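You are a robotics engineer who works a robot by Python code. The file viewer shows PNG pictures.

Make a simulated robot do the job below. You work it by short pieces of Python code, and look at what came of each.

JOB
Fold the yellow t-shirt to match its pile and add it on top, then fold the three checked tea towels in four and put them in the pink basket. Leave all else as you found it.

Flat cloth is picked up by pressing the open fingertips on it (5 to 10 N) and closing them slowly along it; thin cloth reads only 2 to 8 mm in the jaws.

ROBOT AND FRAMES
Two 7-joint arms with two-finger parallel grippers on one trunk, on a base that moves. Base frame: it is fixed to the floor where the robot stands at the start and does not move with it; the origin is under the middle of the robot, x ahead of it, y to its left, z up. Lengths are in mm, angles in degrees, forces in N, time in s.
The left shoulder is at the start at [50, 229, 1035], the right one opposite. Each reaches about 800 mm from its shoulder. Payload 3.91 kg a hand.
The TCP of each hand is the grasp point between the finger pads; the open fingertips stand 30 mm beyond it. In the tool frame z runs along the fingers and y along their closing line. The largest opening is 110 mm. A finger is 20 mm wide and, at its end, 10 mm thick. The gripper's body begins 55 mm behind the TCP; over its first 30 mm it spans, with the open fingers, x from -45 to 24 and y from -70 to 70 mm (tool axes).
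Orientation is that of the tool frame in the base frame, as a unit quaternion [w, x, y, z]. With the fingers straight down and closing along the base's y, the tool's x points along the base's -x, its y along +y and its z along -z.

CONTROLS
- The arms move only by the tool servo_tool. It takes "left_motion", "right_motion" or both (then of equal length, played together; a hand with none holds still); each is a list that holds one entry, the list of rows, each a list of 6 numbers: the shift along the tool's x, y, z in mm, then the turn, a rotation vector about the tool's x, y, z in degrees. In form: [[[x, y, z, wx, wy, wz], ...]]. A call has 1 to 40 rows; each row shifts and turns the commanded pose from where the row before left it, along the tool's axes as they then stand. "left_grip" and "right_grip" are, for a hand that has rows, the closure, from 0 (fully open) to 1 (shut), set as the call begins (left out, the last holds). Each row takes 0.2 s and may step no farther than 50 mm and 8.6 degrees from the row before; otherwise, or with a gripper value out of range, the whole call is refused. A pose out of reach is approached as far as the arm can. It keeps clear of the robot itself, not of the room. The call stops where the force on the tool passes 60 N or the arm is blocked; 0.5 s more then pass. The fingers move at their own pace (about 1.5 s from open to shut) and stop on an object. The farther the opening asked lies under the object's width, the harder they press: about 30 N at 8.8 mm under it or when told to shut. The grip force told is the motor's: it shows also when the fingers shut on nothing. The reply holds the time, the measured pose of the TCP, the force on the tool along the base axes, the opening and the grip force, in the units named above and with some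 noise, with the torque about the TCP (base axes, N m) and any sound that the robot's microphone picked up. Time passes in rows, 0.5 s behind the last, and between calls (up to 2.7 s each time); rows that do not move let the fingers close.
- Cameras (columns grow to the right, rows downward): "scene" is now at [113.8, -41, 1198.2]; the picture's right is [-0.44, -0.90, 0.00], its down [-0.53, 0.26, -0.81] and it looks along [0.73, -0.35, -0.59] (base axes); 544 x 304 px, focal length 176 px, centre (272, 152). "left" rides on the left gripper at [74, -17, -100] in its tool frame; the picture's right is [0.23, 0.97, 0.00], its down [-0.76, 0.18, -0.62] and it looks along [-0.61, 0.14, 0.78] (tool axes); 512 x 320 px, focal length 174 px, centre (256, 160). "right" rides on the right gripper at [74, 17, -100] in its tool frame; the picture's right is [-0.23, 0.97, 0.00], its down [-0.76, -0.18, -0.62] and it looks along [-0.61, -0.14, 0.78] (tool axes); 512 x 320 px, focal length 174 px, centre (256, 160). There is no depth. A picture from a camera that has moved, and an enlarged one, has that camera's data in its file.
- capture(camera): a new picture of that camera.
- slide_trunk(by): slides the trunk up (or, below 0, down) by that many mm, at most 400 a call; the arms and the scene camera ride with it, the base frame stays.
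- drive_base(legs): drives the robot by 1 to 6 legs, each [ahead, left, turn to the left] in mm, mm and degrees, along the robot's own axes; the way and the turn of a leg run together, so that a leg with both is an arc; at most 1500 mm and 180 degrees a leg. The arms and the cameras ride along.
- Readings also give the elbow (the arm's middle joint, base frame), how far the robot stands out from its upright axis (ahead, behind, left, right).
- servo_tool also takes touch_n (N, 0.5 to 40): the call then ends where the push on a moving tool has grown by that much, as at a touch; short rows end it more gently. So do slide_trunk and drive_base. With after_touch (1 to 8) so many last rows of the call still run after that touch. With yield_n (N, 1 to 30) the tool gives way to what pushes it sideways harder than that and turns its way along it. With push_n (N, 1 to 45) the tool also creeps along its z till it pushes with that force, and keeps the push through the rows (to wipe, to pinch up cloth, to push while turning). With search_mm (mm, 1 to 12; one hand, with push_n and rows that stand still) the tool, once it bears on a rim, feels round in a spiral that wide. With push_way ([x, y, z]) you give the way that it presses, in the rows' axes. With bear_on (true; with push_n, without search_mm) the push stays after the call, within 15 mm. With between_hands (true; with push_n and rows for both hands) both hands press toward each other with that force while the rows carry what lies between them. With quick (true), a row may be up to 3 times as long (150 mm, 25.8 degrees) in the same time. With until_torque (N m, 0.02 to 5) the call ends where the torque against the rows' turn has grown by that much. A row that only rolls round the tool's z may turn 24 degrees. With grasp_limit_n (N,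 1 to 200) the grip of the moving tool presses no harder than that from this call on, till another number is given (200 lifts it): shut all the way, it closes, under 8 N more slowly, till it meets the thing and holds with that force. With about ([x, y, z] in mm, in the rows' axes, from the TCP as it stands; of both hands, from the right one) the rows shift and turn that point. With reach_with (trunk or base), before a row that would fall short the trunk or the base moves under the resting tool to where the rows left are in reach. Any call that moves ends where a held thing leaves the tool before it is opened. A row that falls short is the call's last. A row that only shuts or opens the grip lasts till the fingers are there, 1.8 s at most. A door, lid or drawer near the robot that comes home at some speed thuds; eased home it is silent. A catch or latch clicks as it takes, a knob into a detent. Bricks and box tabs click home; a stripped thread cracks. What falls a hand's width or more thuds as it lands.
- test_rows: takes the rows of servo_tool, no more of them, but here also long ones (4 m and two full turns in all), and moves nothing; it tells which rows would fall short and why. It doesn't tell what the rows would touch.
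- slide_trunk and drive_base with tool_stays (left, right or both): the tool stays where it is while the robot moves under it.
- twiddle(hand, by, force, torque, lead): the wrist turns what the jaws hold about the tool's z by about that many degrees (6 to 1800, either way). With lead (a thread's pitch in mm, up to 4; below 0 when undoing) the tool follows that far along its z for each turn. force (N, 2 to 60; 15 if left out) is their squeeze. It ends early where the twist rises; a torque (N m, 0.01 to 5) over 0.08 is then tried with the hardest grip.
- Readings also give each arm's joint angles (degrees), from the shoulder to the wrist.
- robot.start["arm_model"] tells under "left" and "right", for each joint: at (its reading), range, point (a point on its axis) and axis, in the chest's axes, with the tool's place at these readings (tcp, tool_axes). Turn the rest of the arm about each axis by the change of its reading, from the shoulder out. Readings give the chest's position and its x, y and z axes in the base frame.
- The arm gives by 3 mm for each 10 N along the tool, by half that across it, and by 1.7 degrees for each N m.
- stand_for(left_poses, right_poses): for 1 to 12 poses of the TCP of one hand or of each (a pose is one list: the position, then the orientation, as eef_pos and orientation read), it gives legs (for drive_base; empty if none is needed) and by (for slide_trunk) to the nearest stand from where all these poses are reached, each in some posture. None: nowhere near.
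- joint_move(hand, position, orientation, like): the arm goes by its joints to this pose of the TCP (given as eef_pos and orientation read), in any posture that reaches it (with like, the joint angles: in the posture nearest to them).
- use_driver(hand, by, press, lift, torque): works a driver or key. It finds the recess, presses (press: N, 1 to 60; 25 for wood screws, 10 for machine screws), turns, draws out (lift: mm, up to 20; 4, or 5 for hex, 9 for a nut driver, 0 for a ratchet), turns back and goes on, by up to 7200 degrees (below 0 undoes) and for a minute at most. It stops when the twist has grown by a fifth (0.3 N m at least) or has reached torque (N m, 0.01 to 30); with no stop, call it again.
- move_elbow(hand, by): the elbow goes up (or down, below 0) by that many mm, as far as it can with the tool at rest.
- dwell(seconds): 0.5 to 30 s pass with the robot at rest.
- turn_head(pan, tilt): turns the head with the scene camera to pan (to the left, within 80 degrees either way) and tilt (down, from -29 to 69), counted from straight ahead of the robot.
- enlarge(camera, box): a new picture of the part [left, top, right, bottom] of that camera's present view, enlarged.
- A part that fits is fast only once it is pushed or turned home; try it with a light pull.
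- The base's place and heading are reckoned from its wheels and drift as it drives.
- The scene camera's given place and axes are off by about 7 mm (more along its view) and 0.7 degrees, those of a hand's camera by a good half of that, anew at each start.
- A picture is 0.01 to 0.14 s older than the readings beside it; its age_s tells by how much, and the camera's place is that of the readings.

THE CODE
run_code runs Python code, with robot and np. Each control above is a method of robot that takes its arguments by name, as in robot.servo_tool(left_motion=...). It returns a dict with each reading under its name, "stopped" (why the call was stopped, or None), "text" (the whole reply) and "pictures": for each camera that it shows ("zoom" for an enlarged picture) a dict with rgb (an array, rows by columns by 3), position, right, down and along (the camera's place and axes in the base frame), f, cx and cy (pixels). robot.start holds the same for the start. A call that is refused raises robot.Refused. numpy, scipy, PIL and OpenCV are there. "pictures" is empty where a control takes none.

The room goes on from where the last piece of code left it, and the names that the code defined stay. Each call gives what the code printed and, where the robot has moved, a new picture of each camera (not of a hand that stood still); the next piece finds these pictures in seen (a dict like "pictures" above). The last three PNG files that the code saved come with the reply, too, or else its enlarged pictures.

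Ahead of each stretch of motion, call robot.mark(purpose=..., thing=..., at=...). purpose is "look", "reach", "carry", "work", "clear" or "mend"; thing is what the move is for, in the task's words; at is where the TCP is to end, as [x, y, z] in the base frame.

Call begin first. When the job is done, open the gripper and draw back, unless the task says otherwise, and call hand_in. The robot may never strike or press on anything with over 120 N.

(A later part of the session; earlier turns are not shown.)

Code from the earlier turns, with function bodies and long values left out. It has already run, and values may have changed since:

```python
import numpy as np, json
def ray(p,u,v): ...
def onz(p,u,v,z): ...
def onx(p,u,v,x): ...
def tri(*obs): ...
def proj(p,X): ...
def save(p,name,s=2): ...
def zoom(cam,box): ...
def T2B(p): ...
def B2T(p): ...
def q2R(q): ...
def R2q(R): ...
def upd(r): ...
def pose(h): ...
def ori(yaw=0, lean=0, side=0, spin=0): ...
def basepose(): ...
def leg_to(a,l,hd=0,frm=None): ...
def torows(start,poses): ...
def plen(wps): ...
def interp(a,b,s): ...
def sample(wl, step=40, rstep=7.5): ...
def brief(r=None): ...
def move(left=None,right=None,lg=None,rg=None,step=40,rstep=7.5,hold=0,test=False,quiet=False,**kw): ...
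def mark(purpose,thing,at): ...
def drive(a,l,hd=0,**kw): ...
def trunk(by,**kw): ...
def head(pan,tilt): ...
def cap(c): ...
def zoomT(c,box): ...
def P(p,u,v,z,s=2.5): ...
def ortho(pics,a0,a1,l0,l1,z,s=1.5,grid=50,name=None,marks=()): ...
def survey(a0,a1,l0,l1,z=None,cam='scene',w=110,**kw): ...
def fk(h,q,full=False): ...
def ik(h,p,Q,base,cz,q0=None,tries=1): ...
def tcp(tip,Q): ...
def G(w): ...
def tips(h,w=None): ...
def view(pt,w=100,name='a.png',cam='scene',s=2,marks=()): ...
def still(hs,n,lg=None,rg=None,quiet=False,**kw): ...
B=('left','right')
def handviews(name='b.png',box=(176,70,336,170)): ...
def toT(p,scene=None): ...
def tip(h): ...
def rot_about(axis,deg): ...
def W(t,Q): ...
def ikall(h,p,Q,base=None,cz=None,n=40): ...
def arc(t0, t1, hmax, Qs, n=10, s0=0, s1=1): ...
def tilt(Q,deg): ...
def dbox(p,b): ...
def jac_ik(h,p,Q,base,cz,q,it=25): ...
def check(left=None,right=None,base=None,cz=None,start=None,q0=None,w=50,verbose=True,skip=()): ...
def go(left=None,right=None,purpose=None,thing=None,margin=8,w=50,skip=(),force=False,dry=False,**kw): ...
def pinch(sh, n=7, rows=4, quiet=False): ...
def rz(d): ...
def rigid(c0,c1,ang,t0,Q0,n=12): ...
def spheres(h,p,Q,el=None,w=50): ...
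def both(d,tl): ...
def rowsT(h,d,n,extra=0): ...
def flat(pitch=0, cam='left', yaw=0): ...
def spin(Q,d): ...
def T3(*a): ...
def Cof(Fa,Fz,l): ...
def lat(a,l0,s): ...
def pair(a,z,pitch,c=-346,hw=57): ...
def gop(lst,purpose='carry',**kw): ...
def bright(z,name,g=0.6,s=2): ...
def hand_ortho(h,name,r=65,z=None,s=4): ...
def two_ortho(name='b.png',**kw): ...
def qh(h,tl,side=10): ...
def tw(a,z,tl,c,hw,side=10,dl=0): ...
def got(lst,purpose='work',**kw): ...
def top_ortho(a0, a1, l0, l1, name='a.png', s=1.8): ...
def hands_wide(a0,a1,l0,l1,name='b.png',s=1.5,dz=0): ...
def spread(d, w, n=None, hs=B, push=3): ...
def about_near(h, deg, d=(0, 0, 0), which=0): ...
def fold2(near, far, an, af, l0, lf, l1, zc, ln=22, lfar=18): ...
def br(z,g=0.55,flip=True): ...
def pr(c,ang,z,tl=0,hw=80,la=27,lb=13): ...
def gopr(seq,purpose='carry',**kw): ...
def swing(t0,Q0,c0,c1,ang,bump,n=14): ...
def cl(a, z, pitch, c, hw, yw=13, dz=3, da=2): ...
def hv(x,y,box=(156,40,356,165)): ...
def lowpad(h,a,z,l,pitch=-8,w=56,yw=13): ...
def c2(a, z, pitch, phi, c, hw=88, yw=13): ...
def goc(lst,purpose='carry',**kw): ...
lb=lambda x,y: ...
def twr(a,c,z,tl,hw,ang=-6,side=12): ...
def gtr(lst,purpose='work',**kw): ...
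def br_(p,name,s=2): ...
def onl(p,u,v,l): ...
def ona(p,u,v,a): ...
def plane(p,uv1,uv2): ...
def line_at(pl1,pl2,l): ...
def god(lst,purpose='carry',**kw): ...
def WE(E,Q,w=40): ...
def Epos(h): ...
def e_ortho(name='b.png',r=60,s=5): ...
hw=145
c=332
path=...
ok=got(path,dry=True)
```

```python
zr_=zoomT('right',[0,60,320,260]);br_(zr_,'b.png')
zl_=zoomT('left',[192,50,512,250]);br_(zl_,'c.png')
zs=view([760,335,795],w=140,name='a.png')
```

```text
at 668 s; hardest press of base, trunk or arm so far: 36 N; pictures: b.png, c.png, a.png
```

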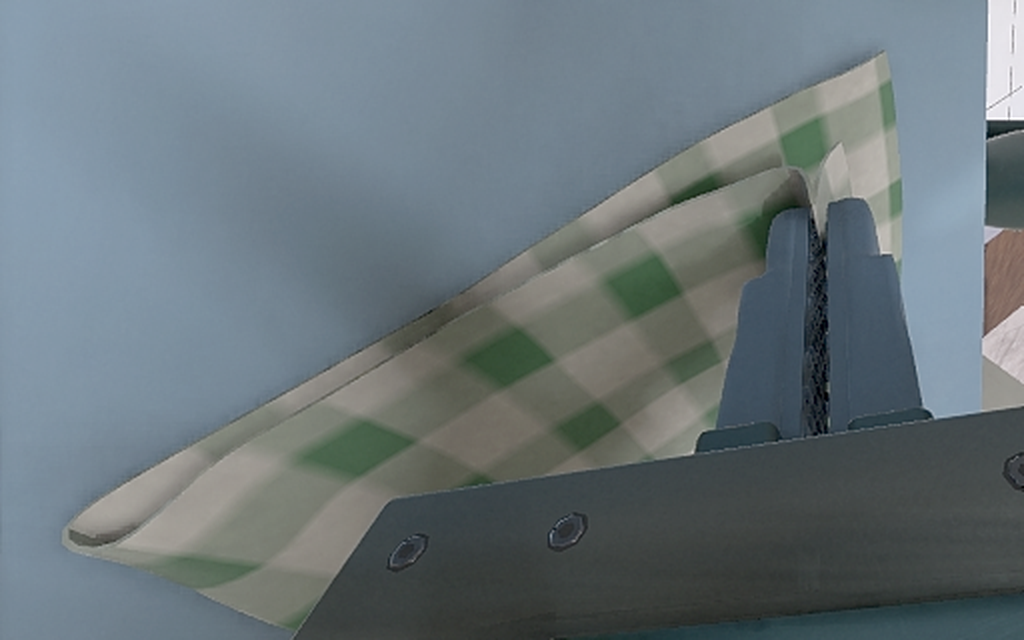

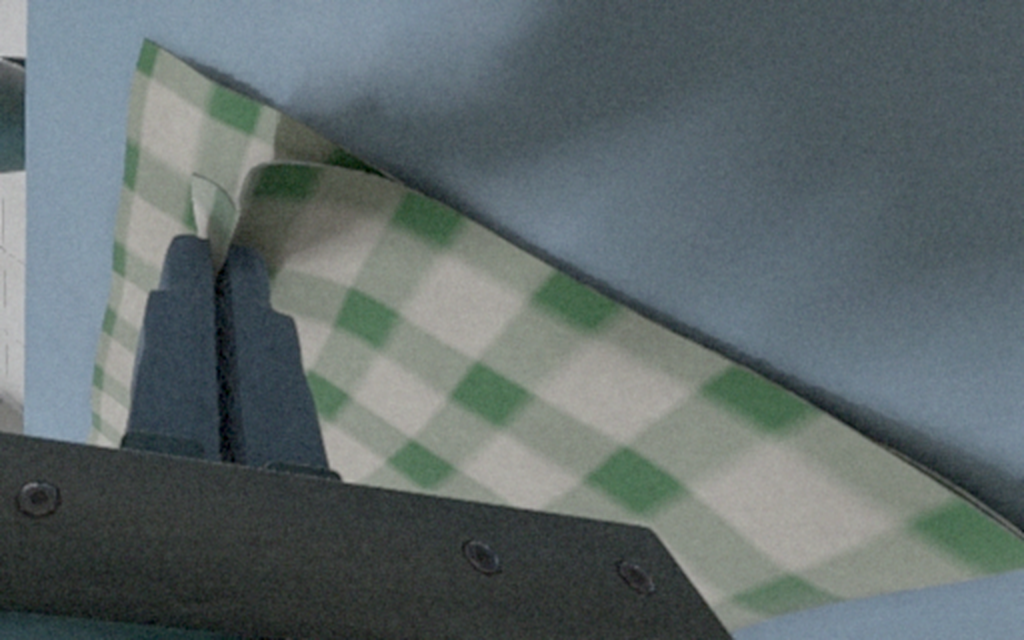

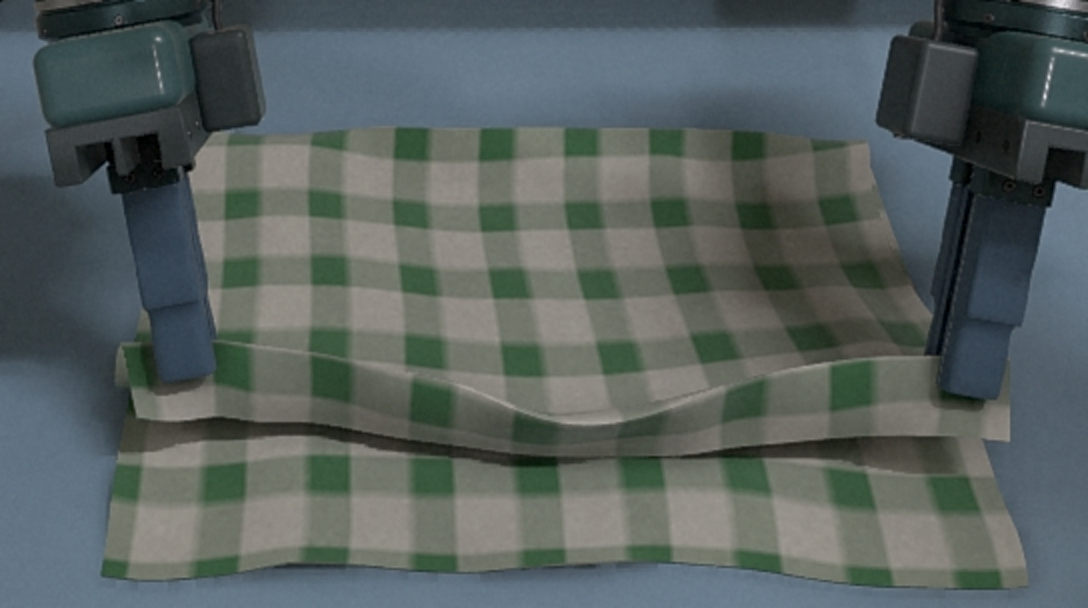

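```python
zs=view([700,325,790],w=60,name='a.png')
zr_=zoomT('right',[250,130,320,190]);br_(zr_,'b.png')
zl_=zoomT('left',[195,120,265,190]);br_(zl_,'c.png')
print(zs['position'])
```

```text
[ 387.78783962  403.08460471 1245.61690682]
at 668 s; hardest press of base, trunk or arm so far: 36 N; pictures: a.png, b.png, c.png
```

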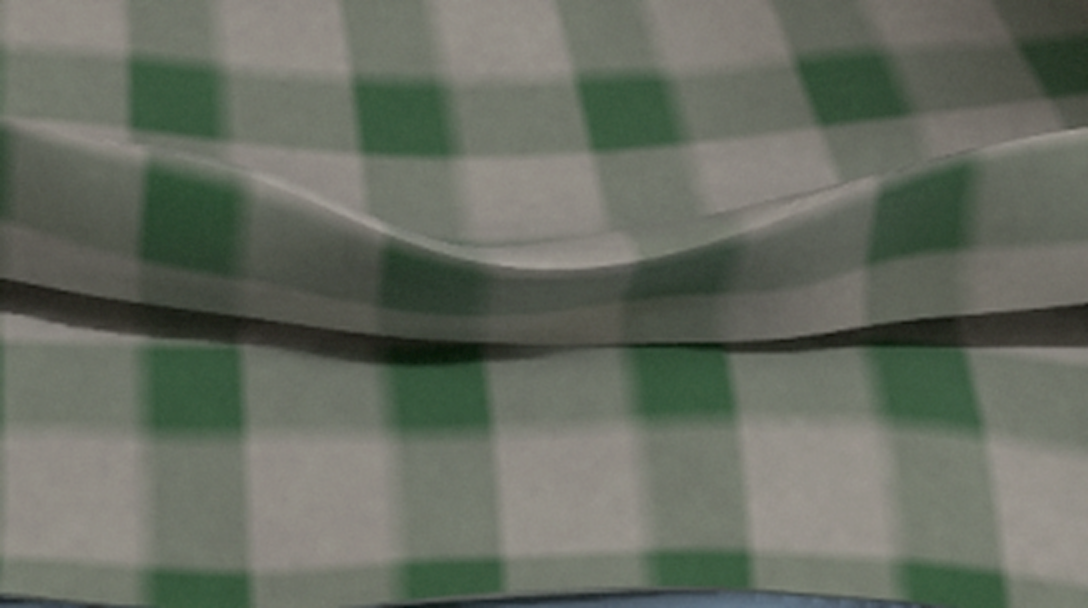

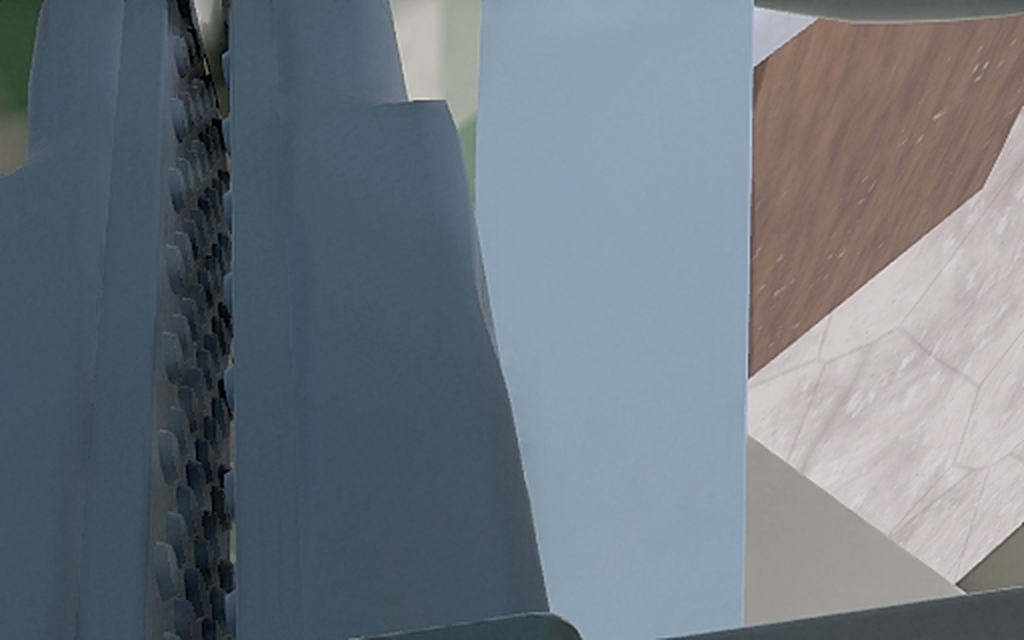

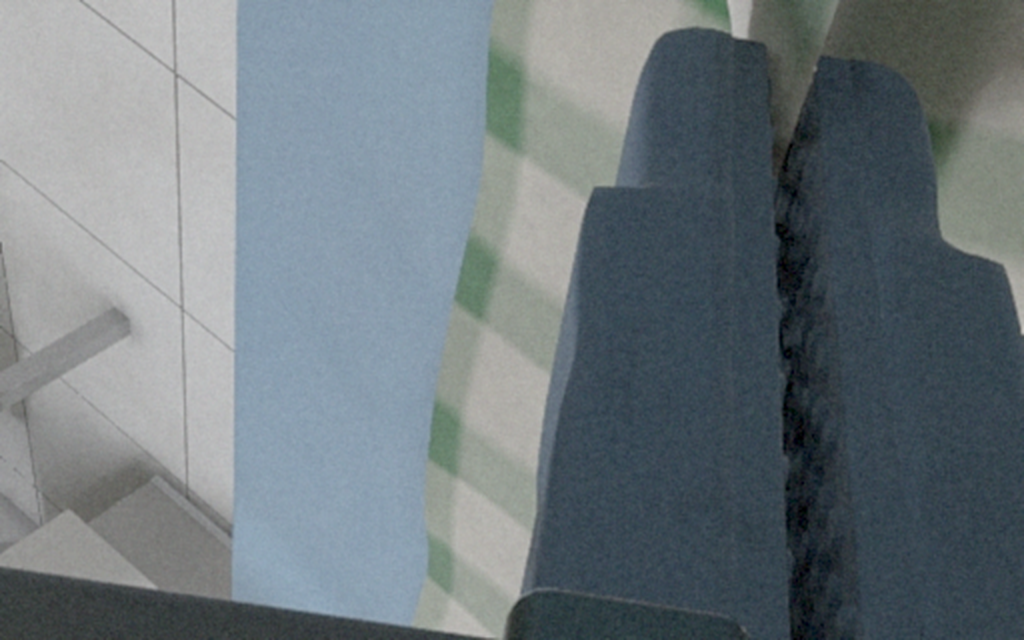

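```python
path=[(704,823,44,c,144.5,10,5),(699,825,53,c,145.5,10,5)]
ok=got(path,dry=True)
if ok:
    r=got(path,'work',step=10,rstep=5)
    zs=view([740,335,795],w=130,name='a.png')
    handviews(box=(116,20,396,195))
```

```text
check n=3 [(35, ('l', 'wrist', 'shelf'), 0)] ik {'l': (0, [80, 12, -97, 45, 129, -113, -46]), 'r': (0, [83, 27, -104, 53, 128, -115, -57])}
 check n=3 [(35, ('l', 'wrist', 'shelf'), 0)] ik {'l': (0, [80, 12, -97, 45, 129, -113, -46]), 'r': (0, [83, 27, -104, 53, 128, -115, -57])}
t 669.2
 l [727.9 482.8 845.3] z->[-0.79 -0.18 -0.59] F[ 1.7 -1.6  0.8] w2.7 g4 j[  80   10  -98   42  130 -114  -48]
 r [717.8 181.6 839.7] z->[-0.79  0.17 -0.59] F[-0.6  0.3 -0.3] w2.9 g4 j[  83   26 -106   51  129 -116  -58]
 base [271.  398.2  -0.6] chest z 1083
 left joints allow a turn about the tool's z of: [120.0, -230.0] | right joints allow a turn about the tool's z of: [240.0, -110.0] | hardest press of base, trunk or arm so far: 36 N | stops so far: 1
at 670 s; hardest press of base, trunk or arm so far: 36 N; pictures: scene, right, left, a.png, b.png
```

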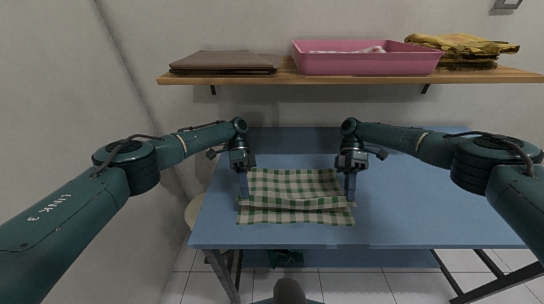

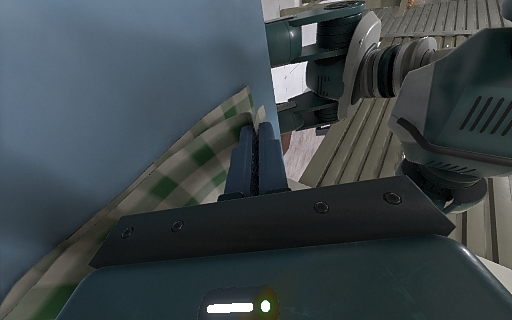

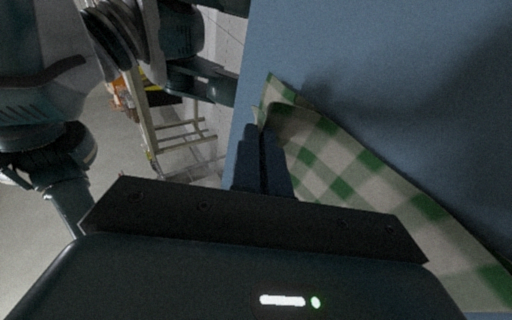

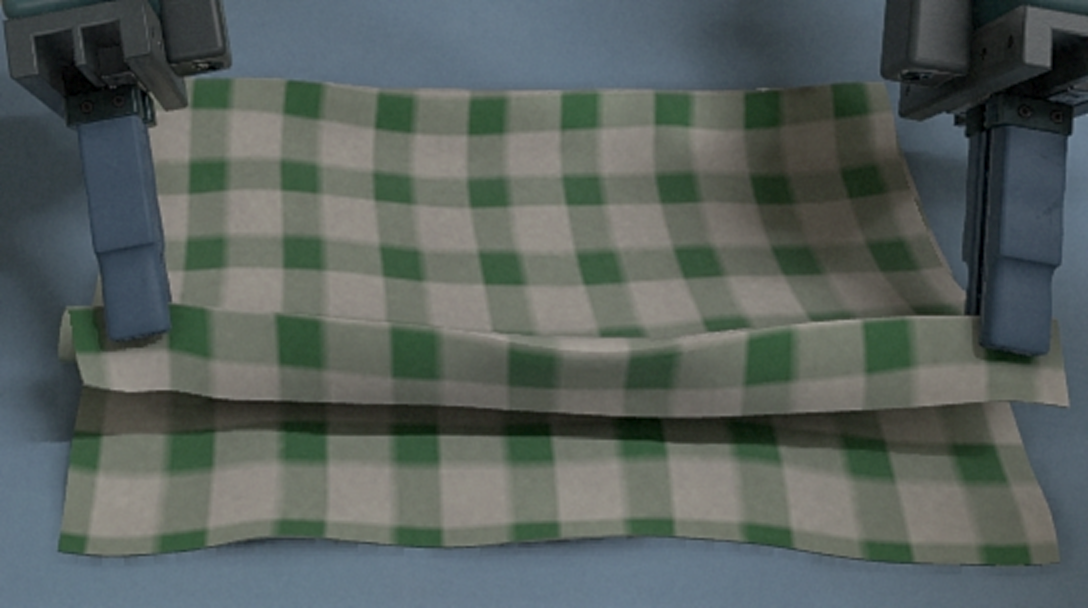

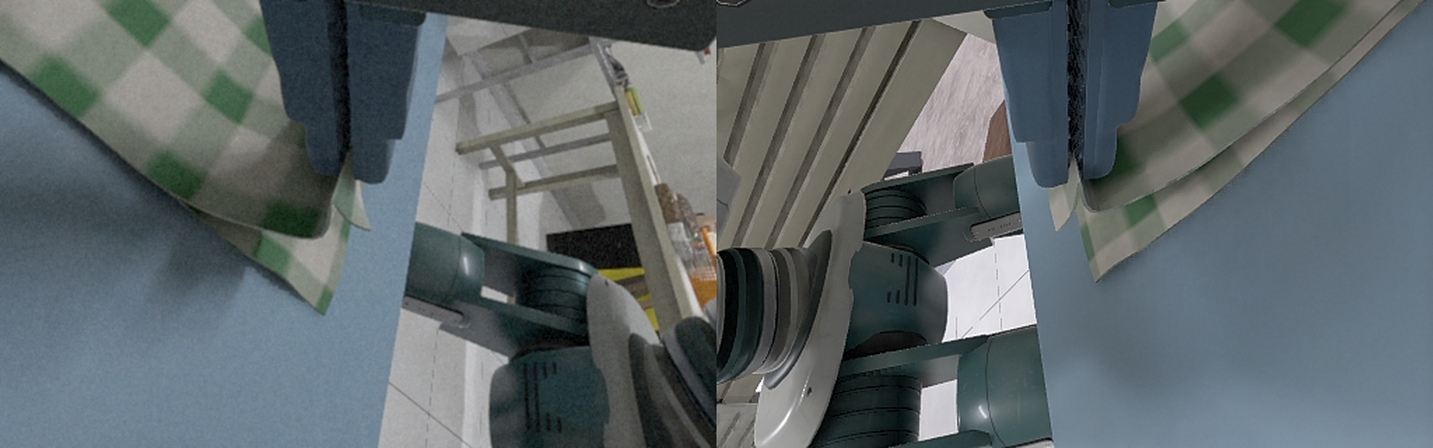

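```python
r=got([(700,808,49,c,145.5,10,5),(701,798,40,c,145,10,5),(699,792,13,c,144.5,10,5)],'work',step=10,quiet=True)
tl,tr=tip('left'),tip('right');Ql,Qr=pose('left')[1],pose('right')[1]
d=np.array([-17,0,2])
r=go([W(tl+d,Ql)],[W(tr+d,Qr)],'clear',w=20,step=6,lg=G(38),rg=G(38),hold=1)
top_ortho(590,920,110,550,name='a.png',s=2.2)
handviews(box=(156,50,356,175))
```

```text
check n=6 [(33, ('r', 'body', 'table'), 0)] ik {'l': (0, [89, 31, -102, 93, 105, -75, -30]), 'r': (0, [91, 49, -106, 97, 105, -76, -45])}
 check n=1 [] ik {'l': (0, [88, 33, -101, 97, 103, -75, -27]), 'r': (0, [91, 51, -106, 102, 104, -76, -43])}
t 673.2
 l [693.8 481.8 826. ] z->[-0.22 -0.17 -0.96] F[ 0.  -0.4  0.7] w37.7 g0 j[  88   32 -102   96  104  -74  -28]
 r [684.  181.7 820.2] z->[-0.22  0.18 -0.96] F[-0.3  0.1  0. ] w38.0 g0 j[  91   51 -106  101  104  -76  -44]
 base [271.  398.2  -0.6] chest z 1085
 left joints allow a turn about the tool's z of: [140.0, -220.0] | right joints allow a turn about the tool's z of: [220.0, -130.0] | hardest press of base, trunk or arm so far: 36 N | stops so far: 1
at 673 s; hardest press of base, trunk or arm so far: 36 N; pictures: scene, right, left, a.png, b.png
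```

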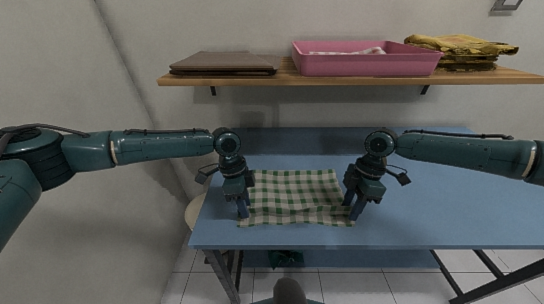

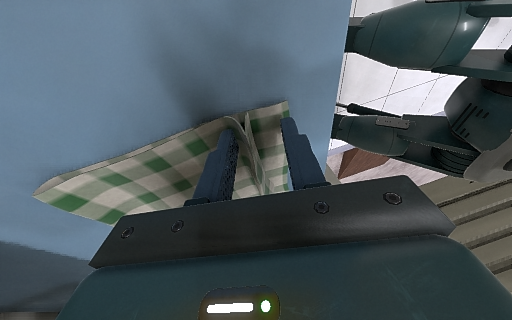

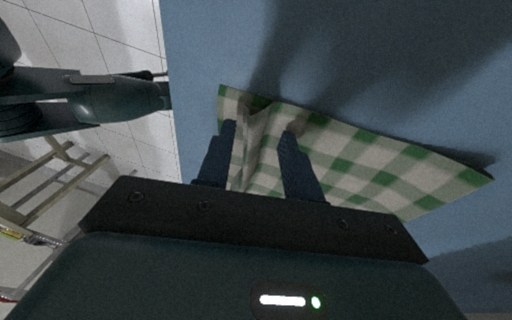

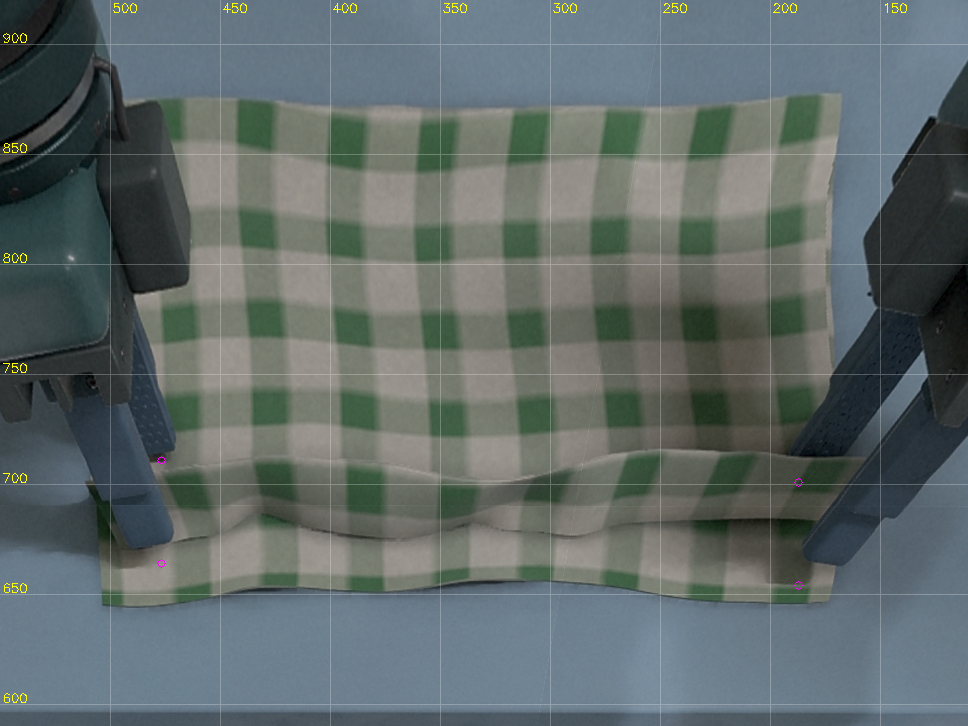

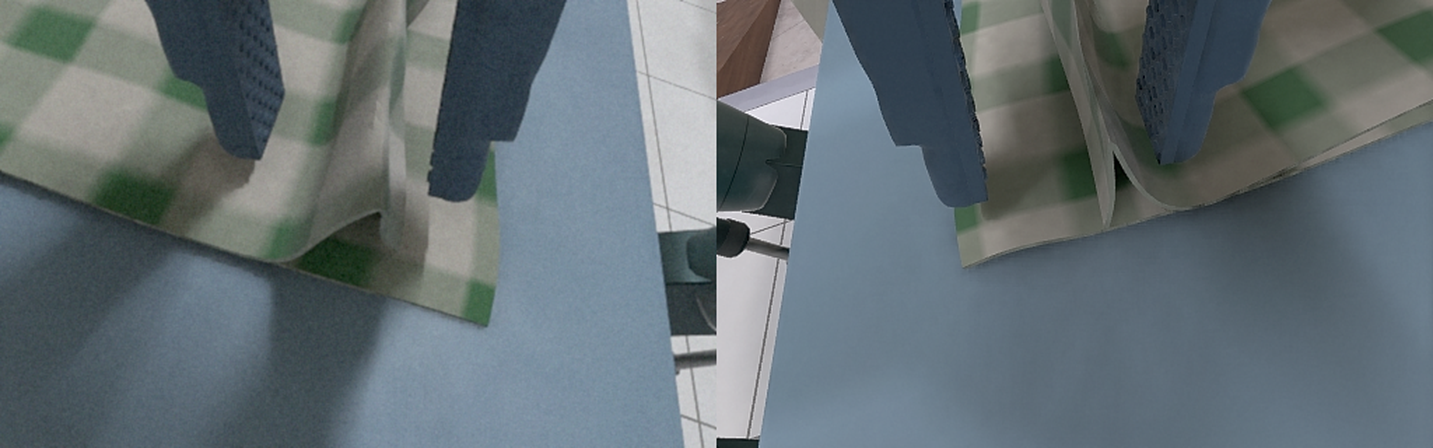

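```python
L_,R_=cap('left'),cap('right');bx=(156,50,356,175)
for nm,(x,y) in[('apex',(380,212)),('foot',(390,247)),('far foot',(300,260))]: print('L',nm,onl(L_,*hv(x,y,bx),499).round())
for nm,(x,y) in[('apex',(1113,150)),('foot',(1108,228)),('far foot',(1165,207))]: print('R',nm,onl(R_,*hv(x-717,y,bx),166).round())
print('bottom corners',onz(L_,*hv(490,325,bx),785).round(),onz(R_,*hv(963-717,266,bx),780).round())
print(tips('left'),tips('right'))
zl_=zoomT('left',[205,85,305,150]);br_({'rgb':np.asarray(zl_['rgb'])[::-1,::-1]},'b.png')
zr_=zoomT('right',[205,85,305,150]);br_({'rgb':np.asarray(zr_['rgb'])[::-1,::-1]},'c.png')
zs=view([700,335,795],w=130,name='a.png')
```

```text
L apex [681. 499. 808.]
L foot [675. 499. 797.]
L far foot [692. 499. 779.]
R apex [685. 166. 813.]
R foot [678. 166. 787.]
R far foot [691. 166. 788.]
bottom corners [647. 501. 785.] [642. 174. 780.]
[array([664.06231362, 476.6242566 , 802.42843332]), array([710.58829374, 476.64135538, 791.91069202])] [array([700.83850112, 187.11766752, 786.09624479]), array([654.0315184 , 186.88552158, 796.72885863])]
at 673 s; hardest press of base, trunk or arm so far: 36 N; pictures: b.png, c.png, a.png
```

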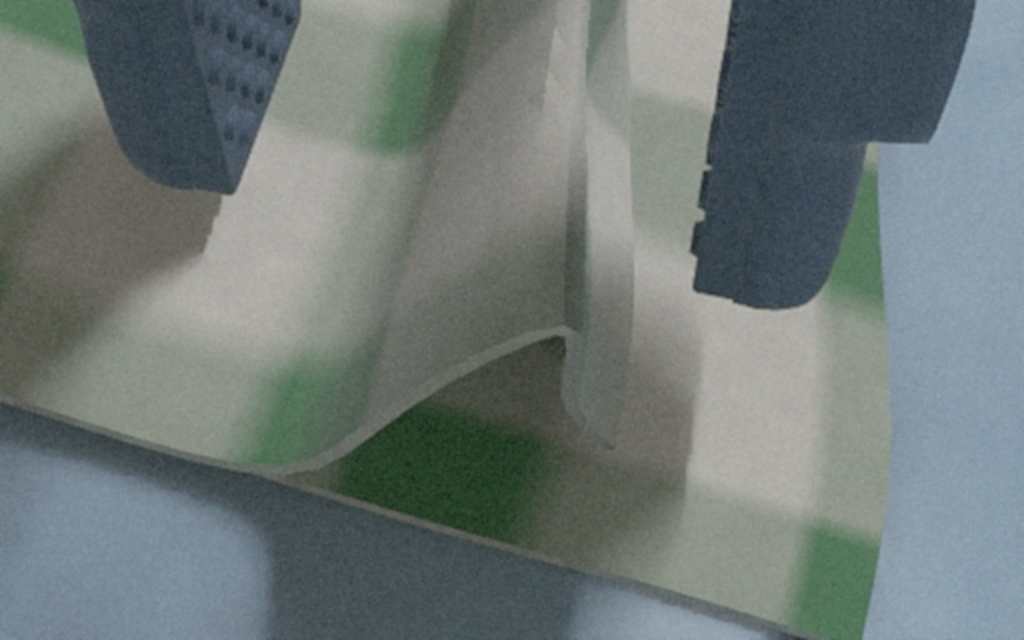

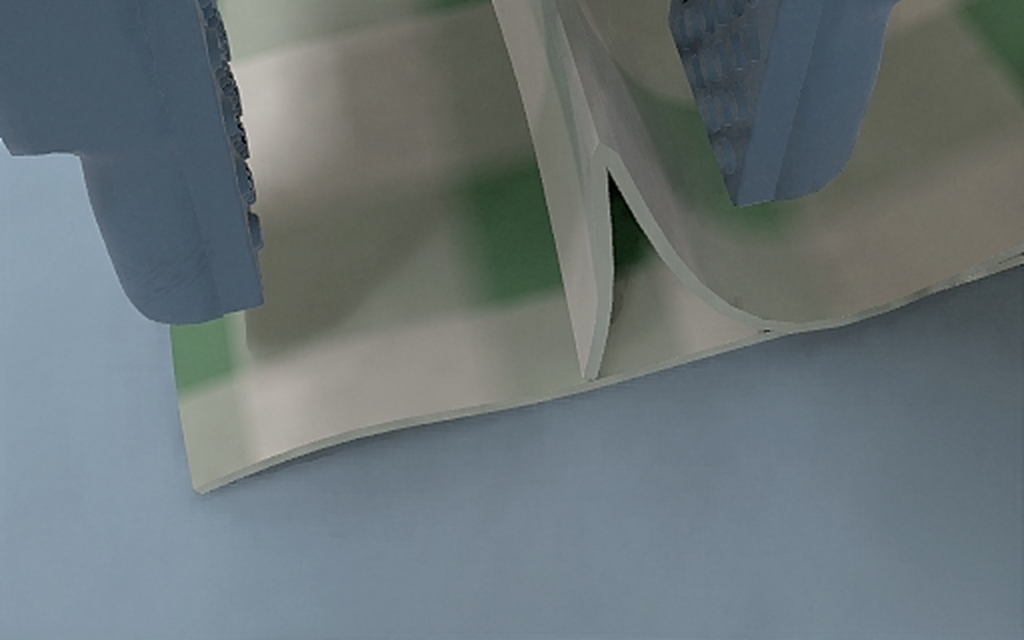

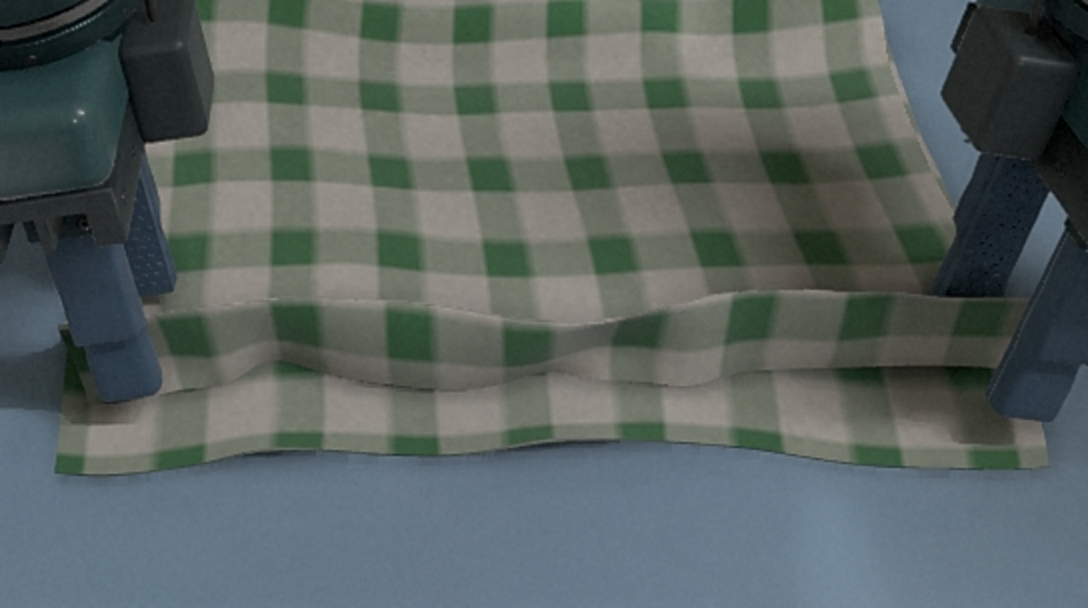

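```python
r=got([(683.5,808,13,c,145,10,-1)],'mend',step=8,quiet=True)
still(B,4,lg=1,rg=1,grasp_limit_n=4)
handviews(box=(196,80,316,155))
```

```text
check n=1 [] ik {'l': (0, [90, 33, -101, 99, 104, -75, -26]), 'r': (0, [92, 50, -105, 101, 105, -78, -43])}
t 677.3
 l [688.3 482.3 840.1] z->[-0.22 -0.17 -0.96] F[-0.1 -0.4  0.5] w2.3 g4 j[  90   32 -101   98  104  -76  -26]
 r [691.4 181.9 833.8] z->[-0.22  0.17 -0.96] F[-0.5  0.3 -0.1] w2.5 g4 j[  92   50 -105  100  105  -78  -43]
 base [271.  398.2  -0.6] chest z 1085
 left joints allow a turn about the tool's z of: [140.0, -220.0] | right joints allow a turn about the tool's z of: [230.0, -130.0] | hardest press of base, trunk or arm so far: 36 N | stops so far: 1
at 677 s; hardest press of base, trunk or arm so far: 36 N; pictures: scene, right, left, b.png
```

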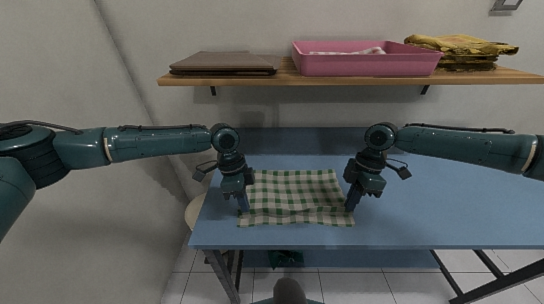

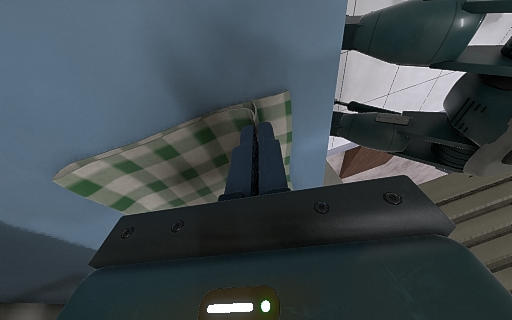

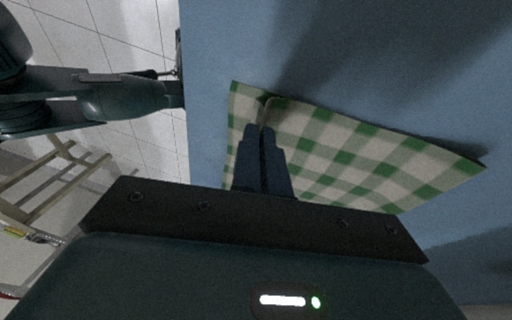

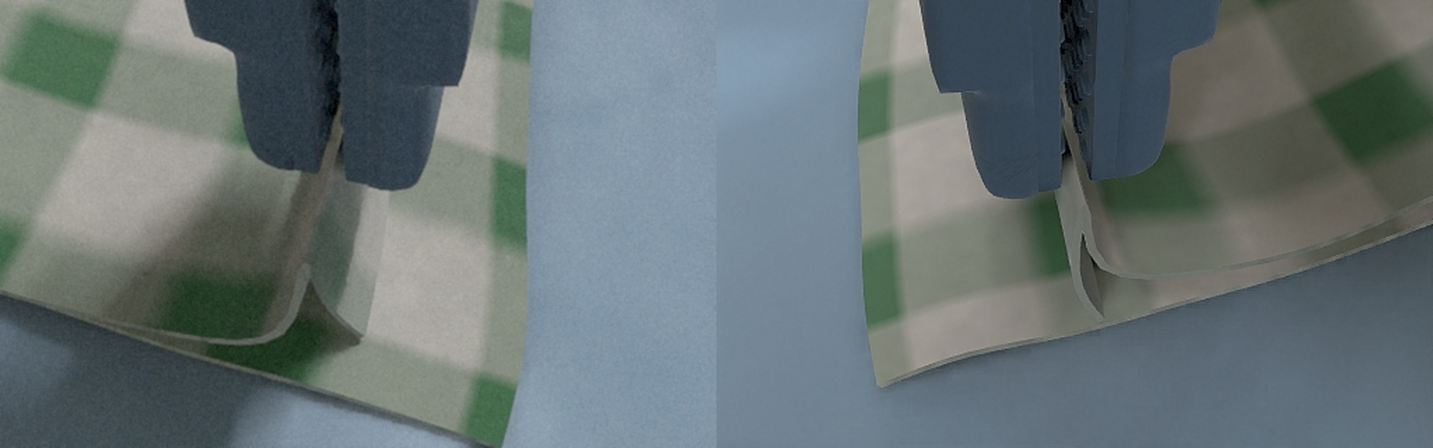

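```python
r=got([(682,818,25,c,145.5,10,-1),(675,818,52,c,145.5,10,0)],'mend',step=8,rstep=7)
handviews(box=(196,80,316,155))
zs=view([700,335,795],w=130,name='a.png')
```

```text
check n=6 [(35, ('r', 'body', 'table'), 5)] ik {'l': (0, [81, 18, -99, 59, 131, -106, -42]), 'r': (0, [84, 31, -106, 61, 130, -110, -55])}
t 679.1
 l [698.3 482.9 838.7] z->[-0.78 -0.17 -0.61] F[ 1.3 -1.3  0.6] w2.3 g4 j[  80   16  -99   57  131 -107  -42]
 r [697.9 181.4 832.7] z->[-0.78  0.17 -0.61] F[-0.7  0.1 -0.1] w2.5 g4 j[  84   31 -106   60  130 -111  -56]
 base [270.9 398.2  -0.6] chest z 1083
 left joints allow a turn about the tool's z of: [130.0, -230.0] | right joints allow a turn about the tool's z of: [240.0, -120.0] | hardest press of base, trunk or arm so far: 36 N | stops so far: 1
at 679 s; hardest press of base, trunk or arm so far: 36 N; pictures: scene, right, left, b.png, a.png
```

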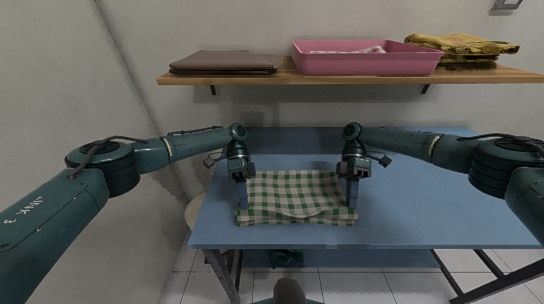

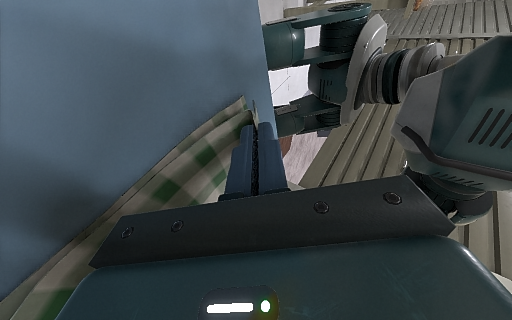

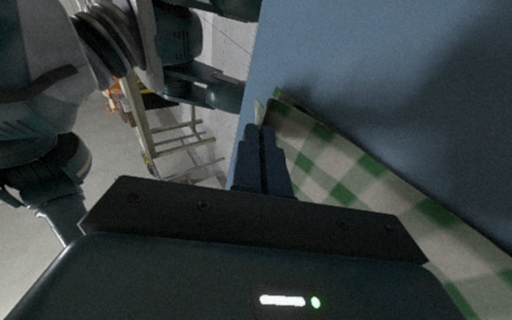

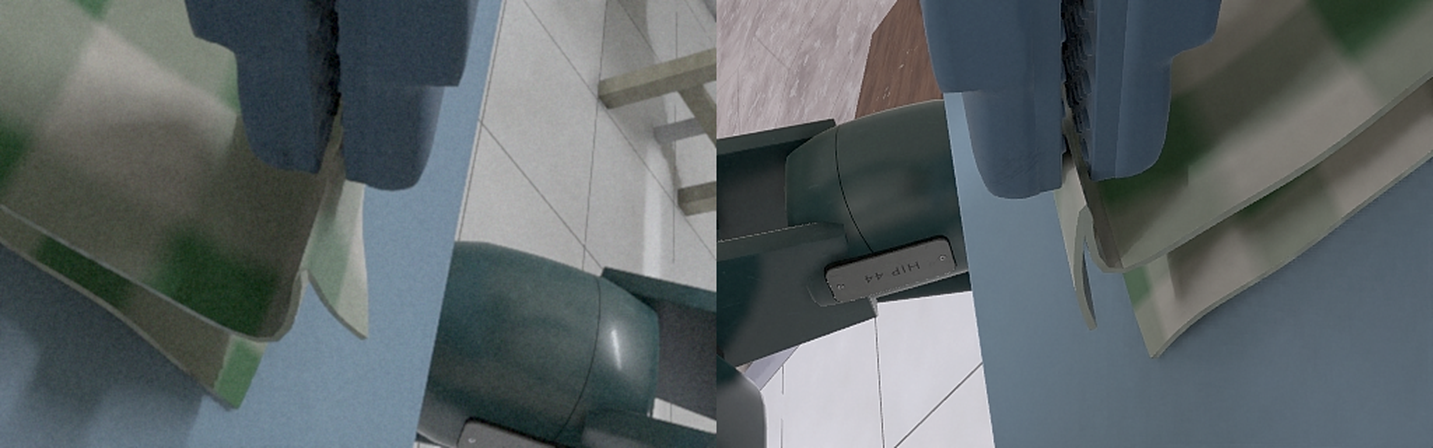

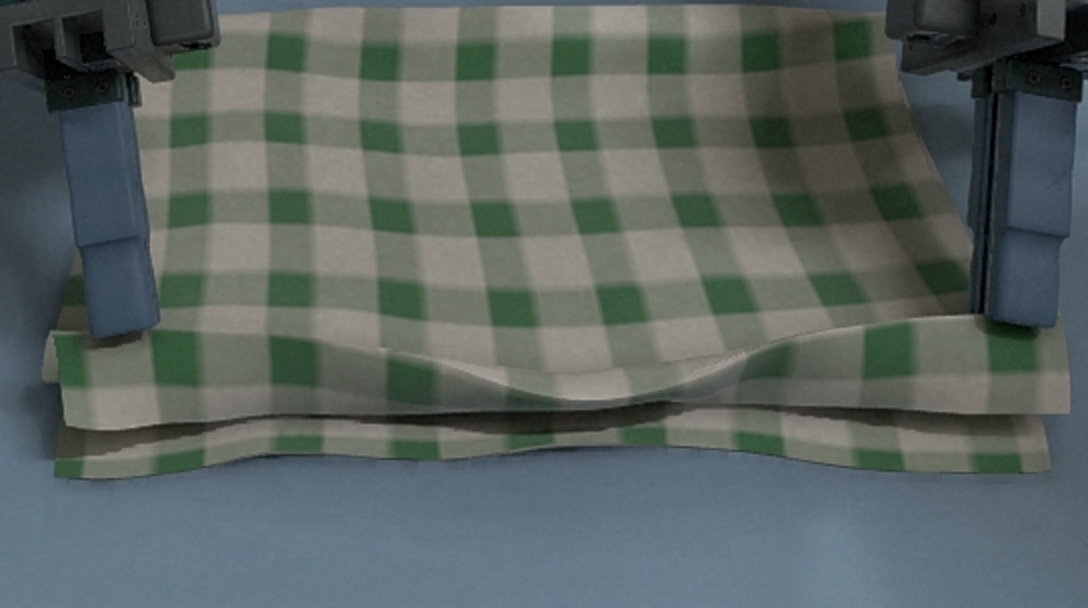

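```python
r=got([(679,830,55,c,147.5,10,0)],'mend',step=6,rstep=7)
handviews(box=(196,80,316,155))
zs=view([700,335,795],w=130,name='a.png')
```

```text
check n=1 [] ik {'l': (0, [81, 16, -98, 56, 133, -110, -42]), 'r': (0, [84, 29, -106, 57, 131, -114, -55])}
t 680.1
 l [703.5 484.8 850.3] z->[-0.81 -0.18 -0.56] F[ 1.6 -1.1  0.5] w2.3 g4 j[  80   15  -98   53  133 -111  -42]
 r [703.5 178.9 844. ] z->[-0.81  0.17 -0.56] F[-0.5  0.4 -0.4] w2.5 g4 j[  84   29 -106   56  131 -115  -56]
 base [271.  398.2  -0.6] chest z 1083
 left joints allow a turn about the tool's z of: [130.0, -230.0] | right joints allow a turn about the tool's z of: [240.0, -110.0] | hardest press of base, trunk or arm so far: 36 N | stops so far: 1
at 681 s; hardest press of base, trunk or arm so far: 36 N; pictures: scene, right, left, b.png, a.png
```

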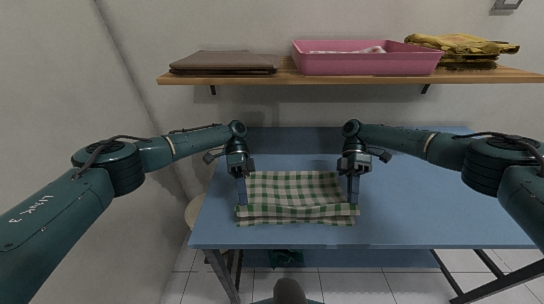

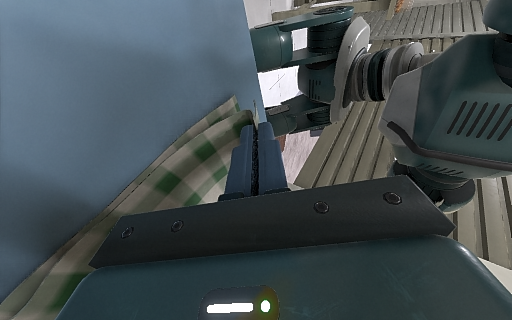

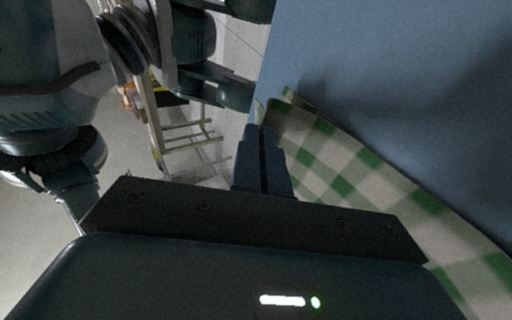

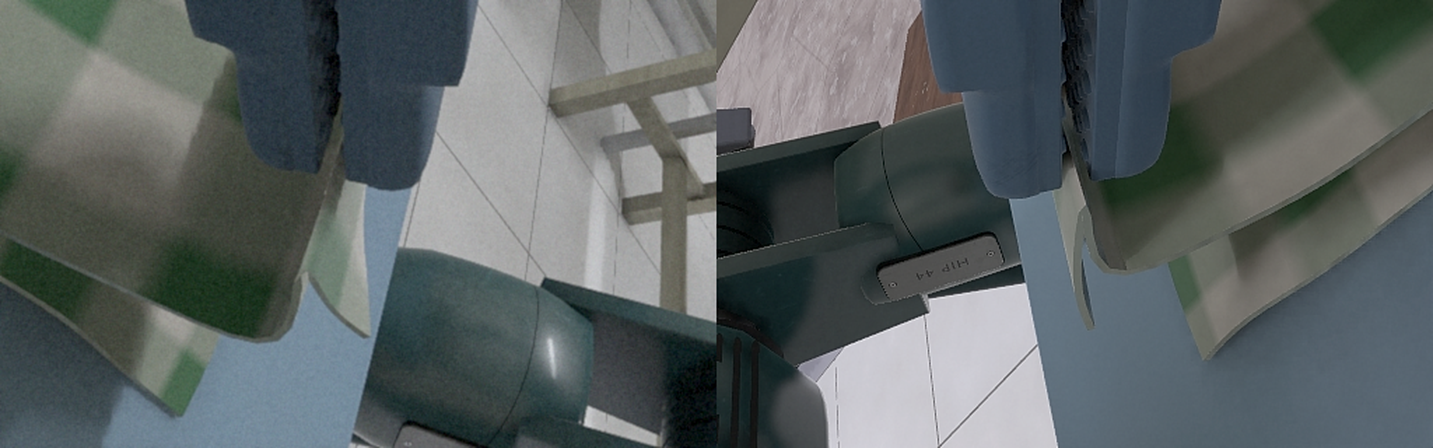

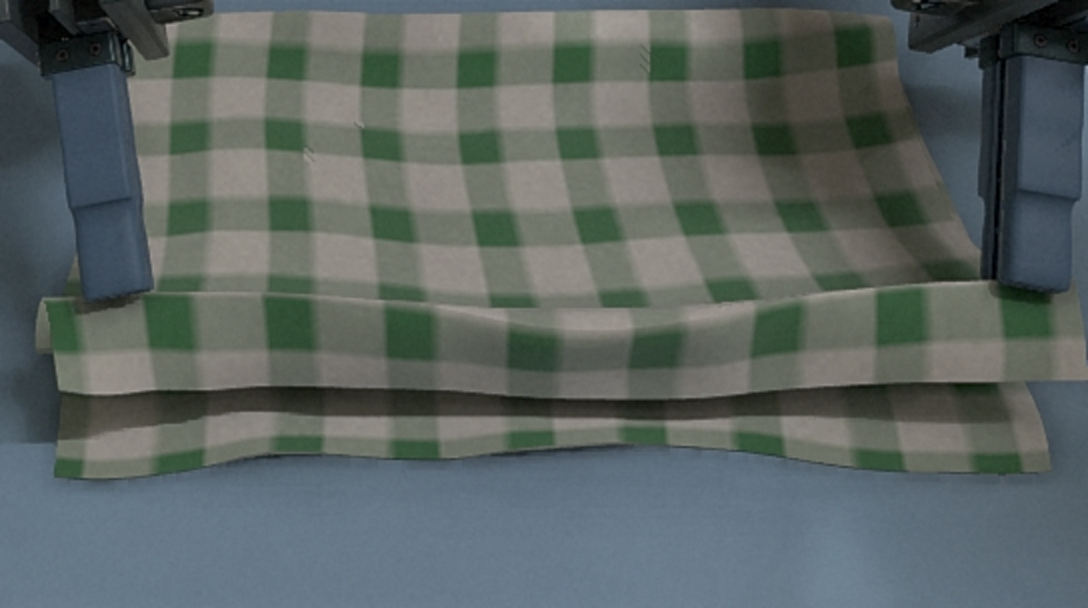

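```python
print([onz(zs,u/2,v/2,795).round() for u,v in[(195,60),(477,68),(852,45)]],[onz(zs,u/2,v/2,792).round() for u,v in[(240,12),(480,13),(850,15)]])
r=got([(679,808,52,c,147.5,10,0),(681,797,43,c,147,10,0),(684,790,28,c,146.5,10,0),(684,788.5,10,c,146,10,0)],'mend',step=7,rstep=7,quiet=True)
handviews('c.png',box=(196,80,316,155))
tl,tr=tip('left'),tip('right');Ql,Qr=pose('left')[1],pose('right')[1]
d=np.array([-9,0,1])
r=go([W(tl+d,Ql)],[W(tr+d,Qr)],'clear',w=20,step=5,lg=G(22),rg=G(22),hold=1,grasp_limit_n=200)
top_ortho(590,920,110,550,name='a.png',s=2.2)
handviews(box=(196,80,316,155))
```

```text
[array([821., 471., 795.]), array([816., 353., 795.]), array([829., 194., 795.])] [array([853., 454., 792.]), array([852., 349., 792.]), array([850., 188., 792.])]
 check n=7 [(26, ('r', 'body', 'table'), 0), (32, ('l', 'body', 'table'), 0)] ik {'l': (0, [89, 34, -103, 101, 100, -72, -25]), 'r': (0, [91, 51, -107, 103, 102, -73, -42])}
 check n=1 [] ik {'l': (0, [90, 34, -104, 103, 101, -70, -24]), 'r': (0, [93, 52, -109, 105, 102, -72, -41])}
t 684.1
 l [680.2 483.2 821.9] z->[-0.17 -0.17 -0.97] F[-0.1 -0.4  1. ] w22.4 g0 j[  90   33 -104  101  101  -71  -25]
 r [680.2 179.7 815.8] z->[-0.17  0.18 -0.97] F[-0.5  0.  -0.1] w21.8 g0 j[  92   52 -109  104  102  -72  -42]
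 base [271.  398.2  -0.6] chest z 1084
 left joints allow a turn about the tool's z of: [140.0, -200.0] | right joints allow a turn about the tool's z of: [220.0, -130.0] | hardest press of base, trunk or arm so far: 36 N | stops so far: 1
at 684 s; hardest press of base, trunk or arm so far: 36 N; pictures: scene, right, left, c.png, a.png, b.png
```

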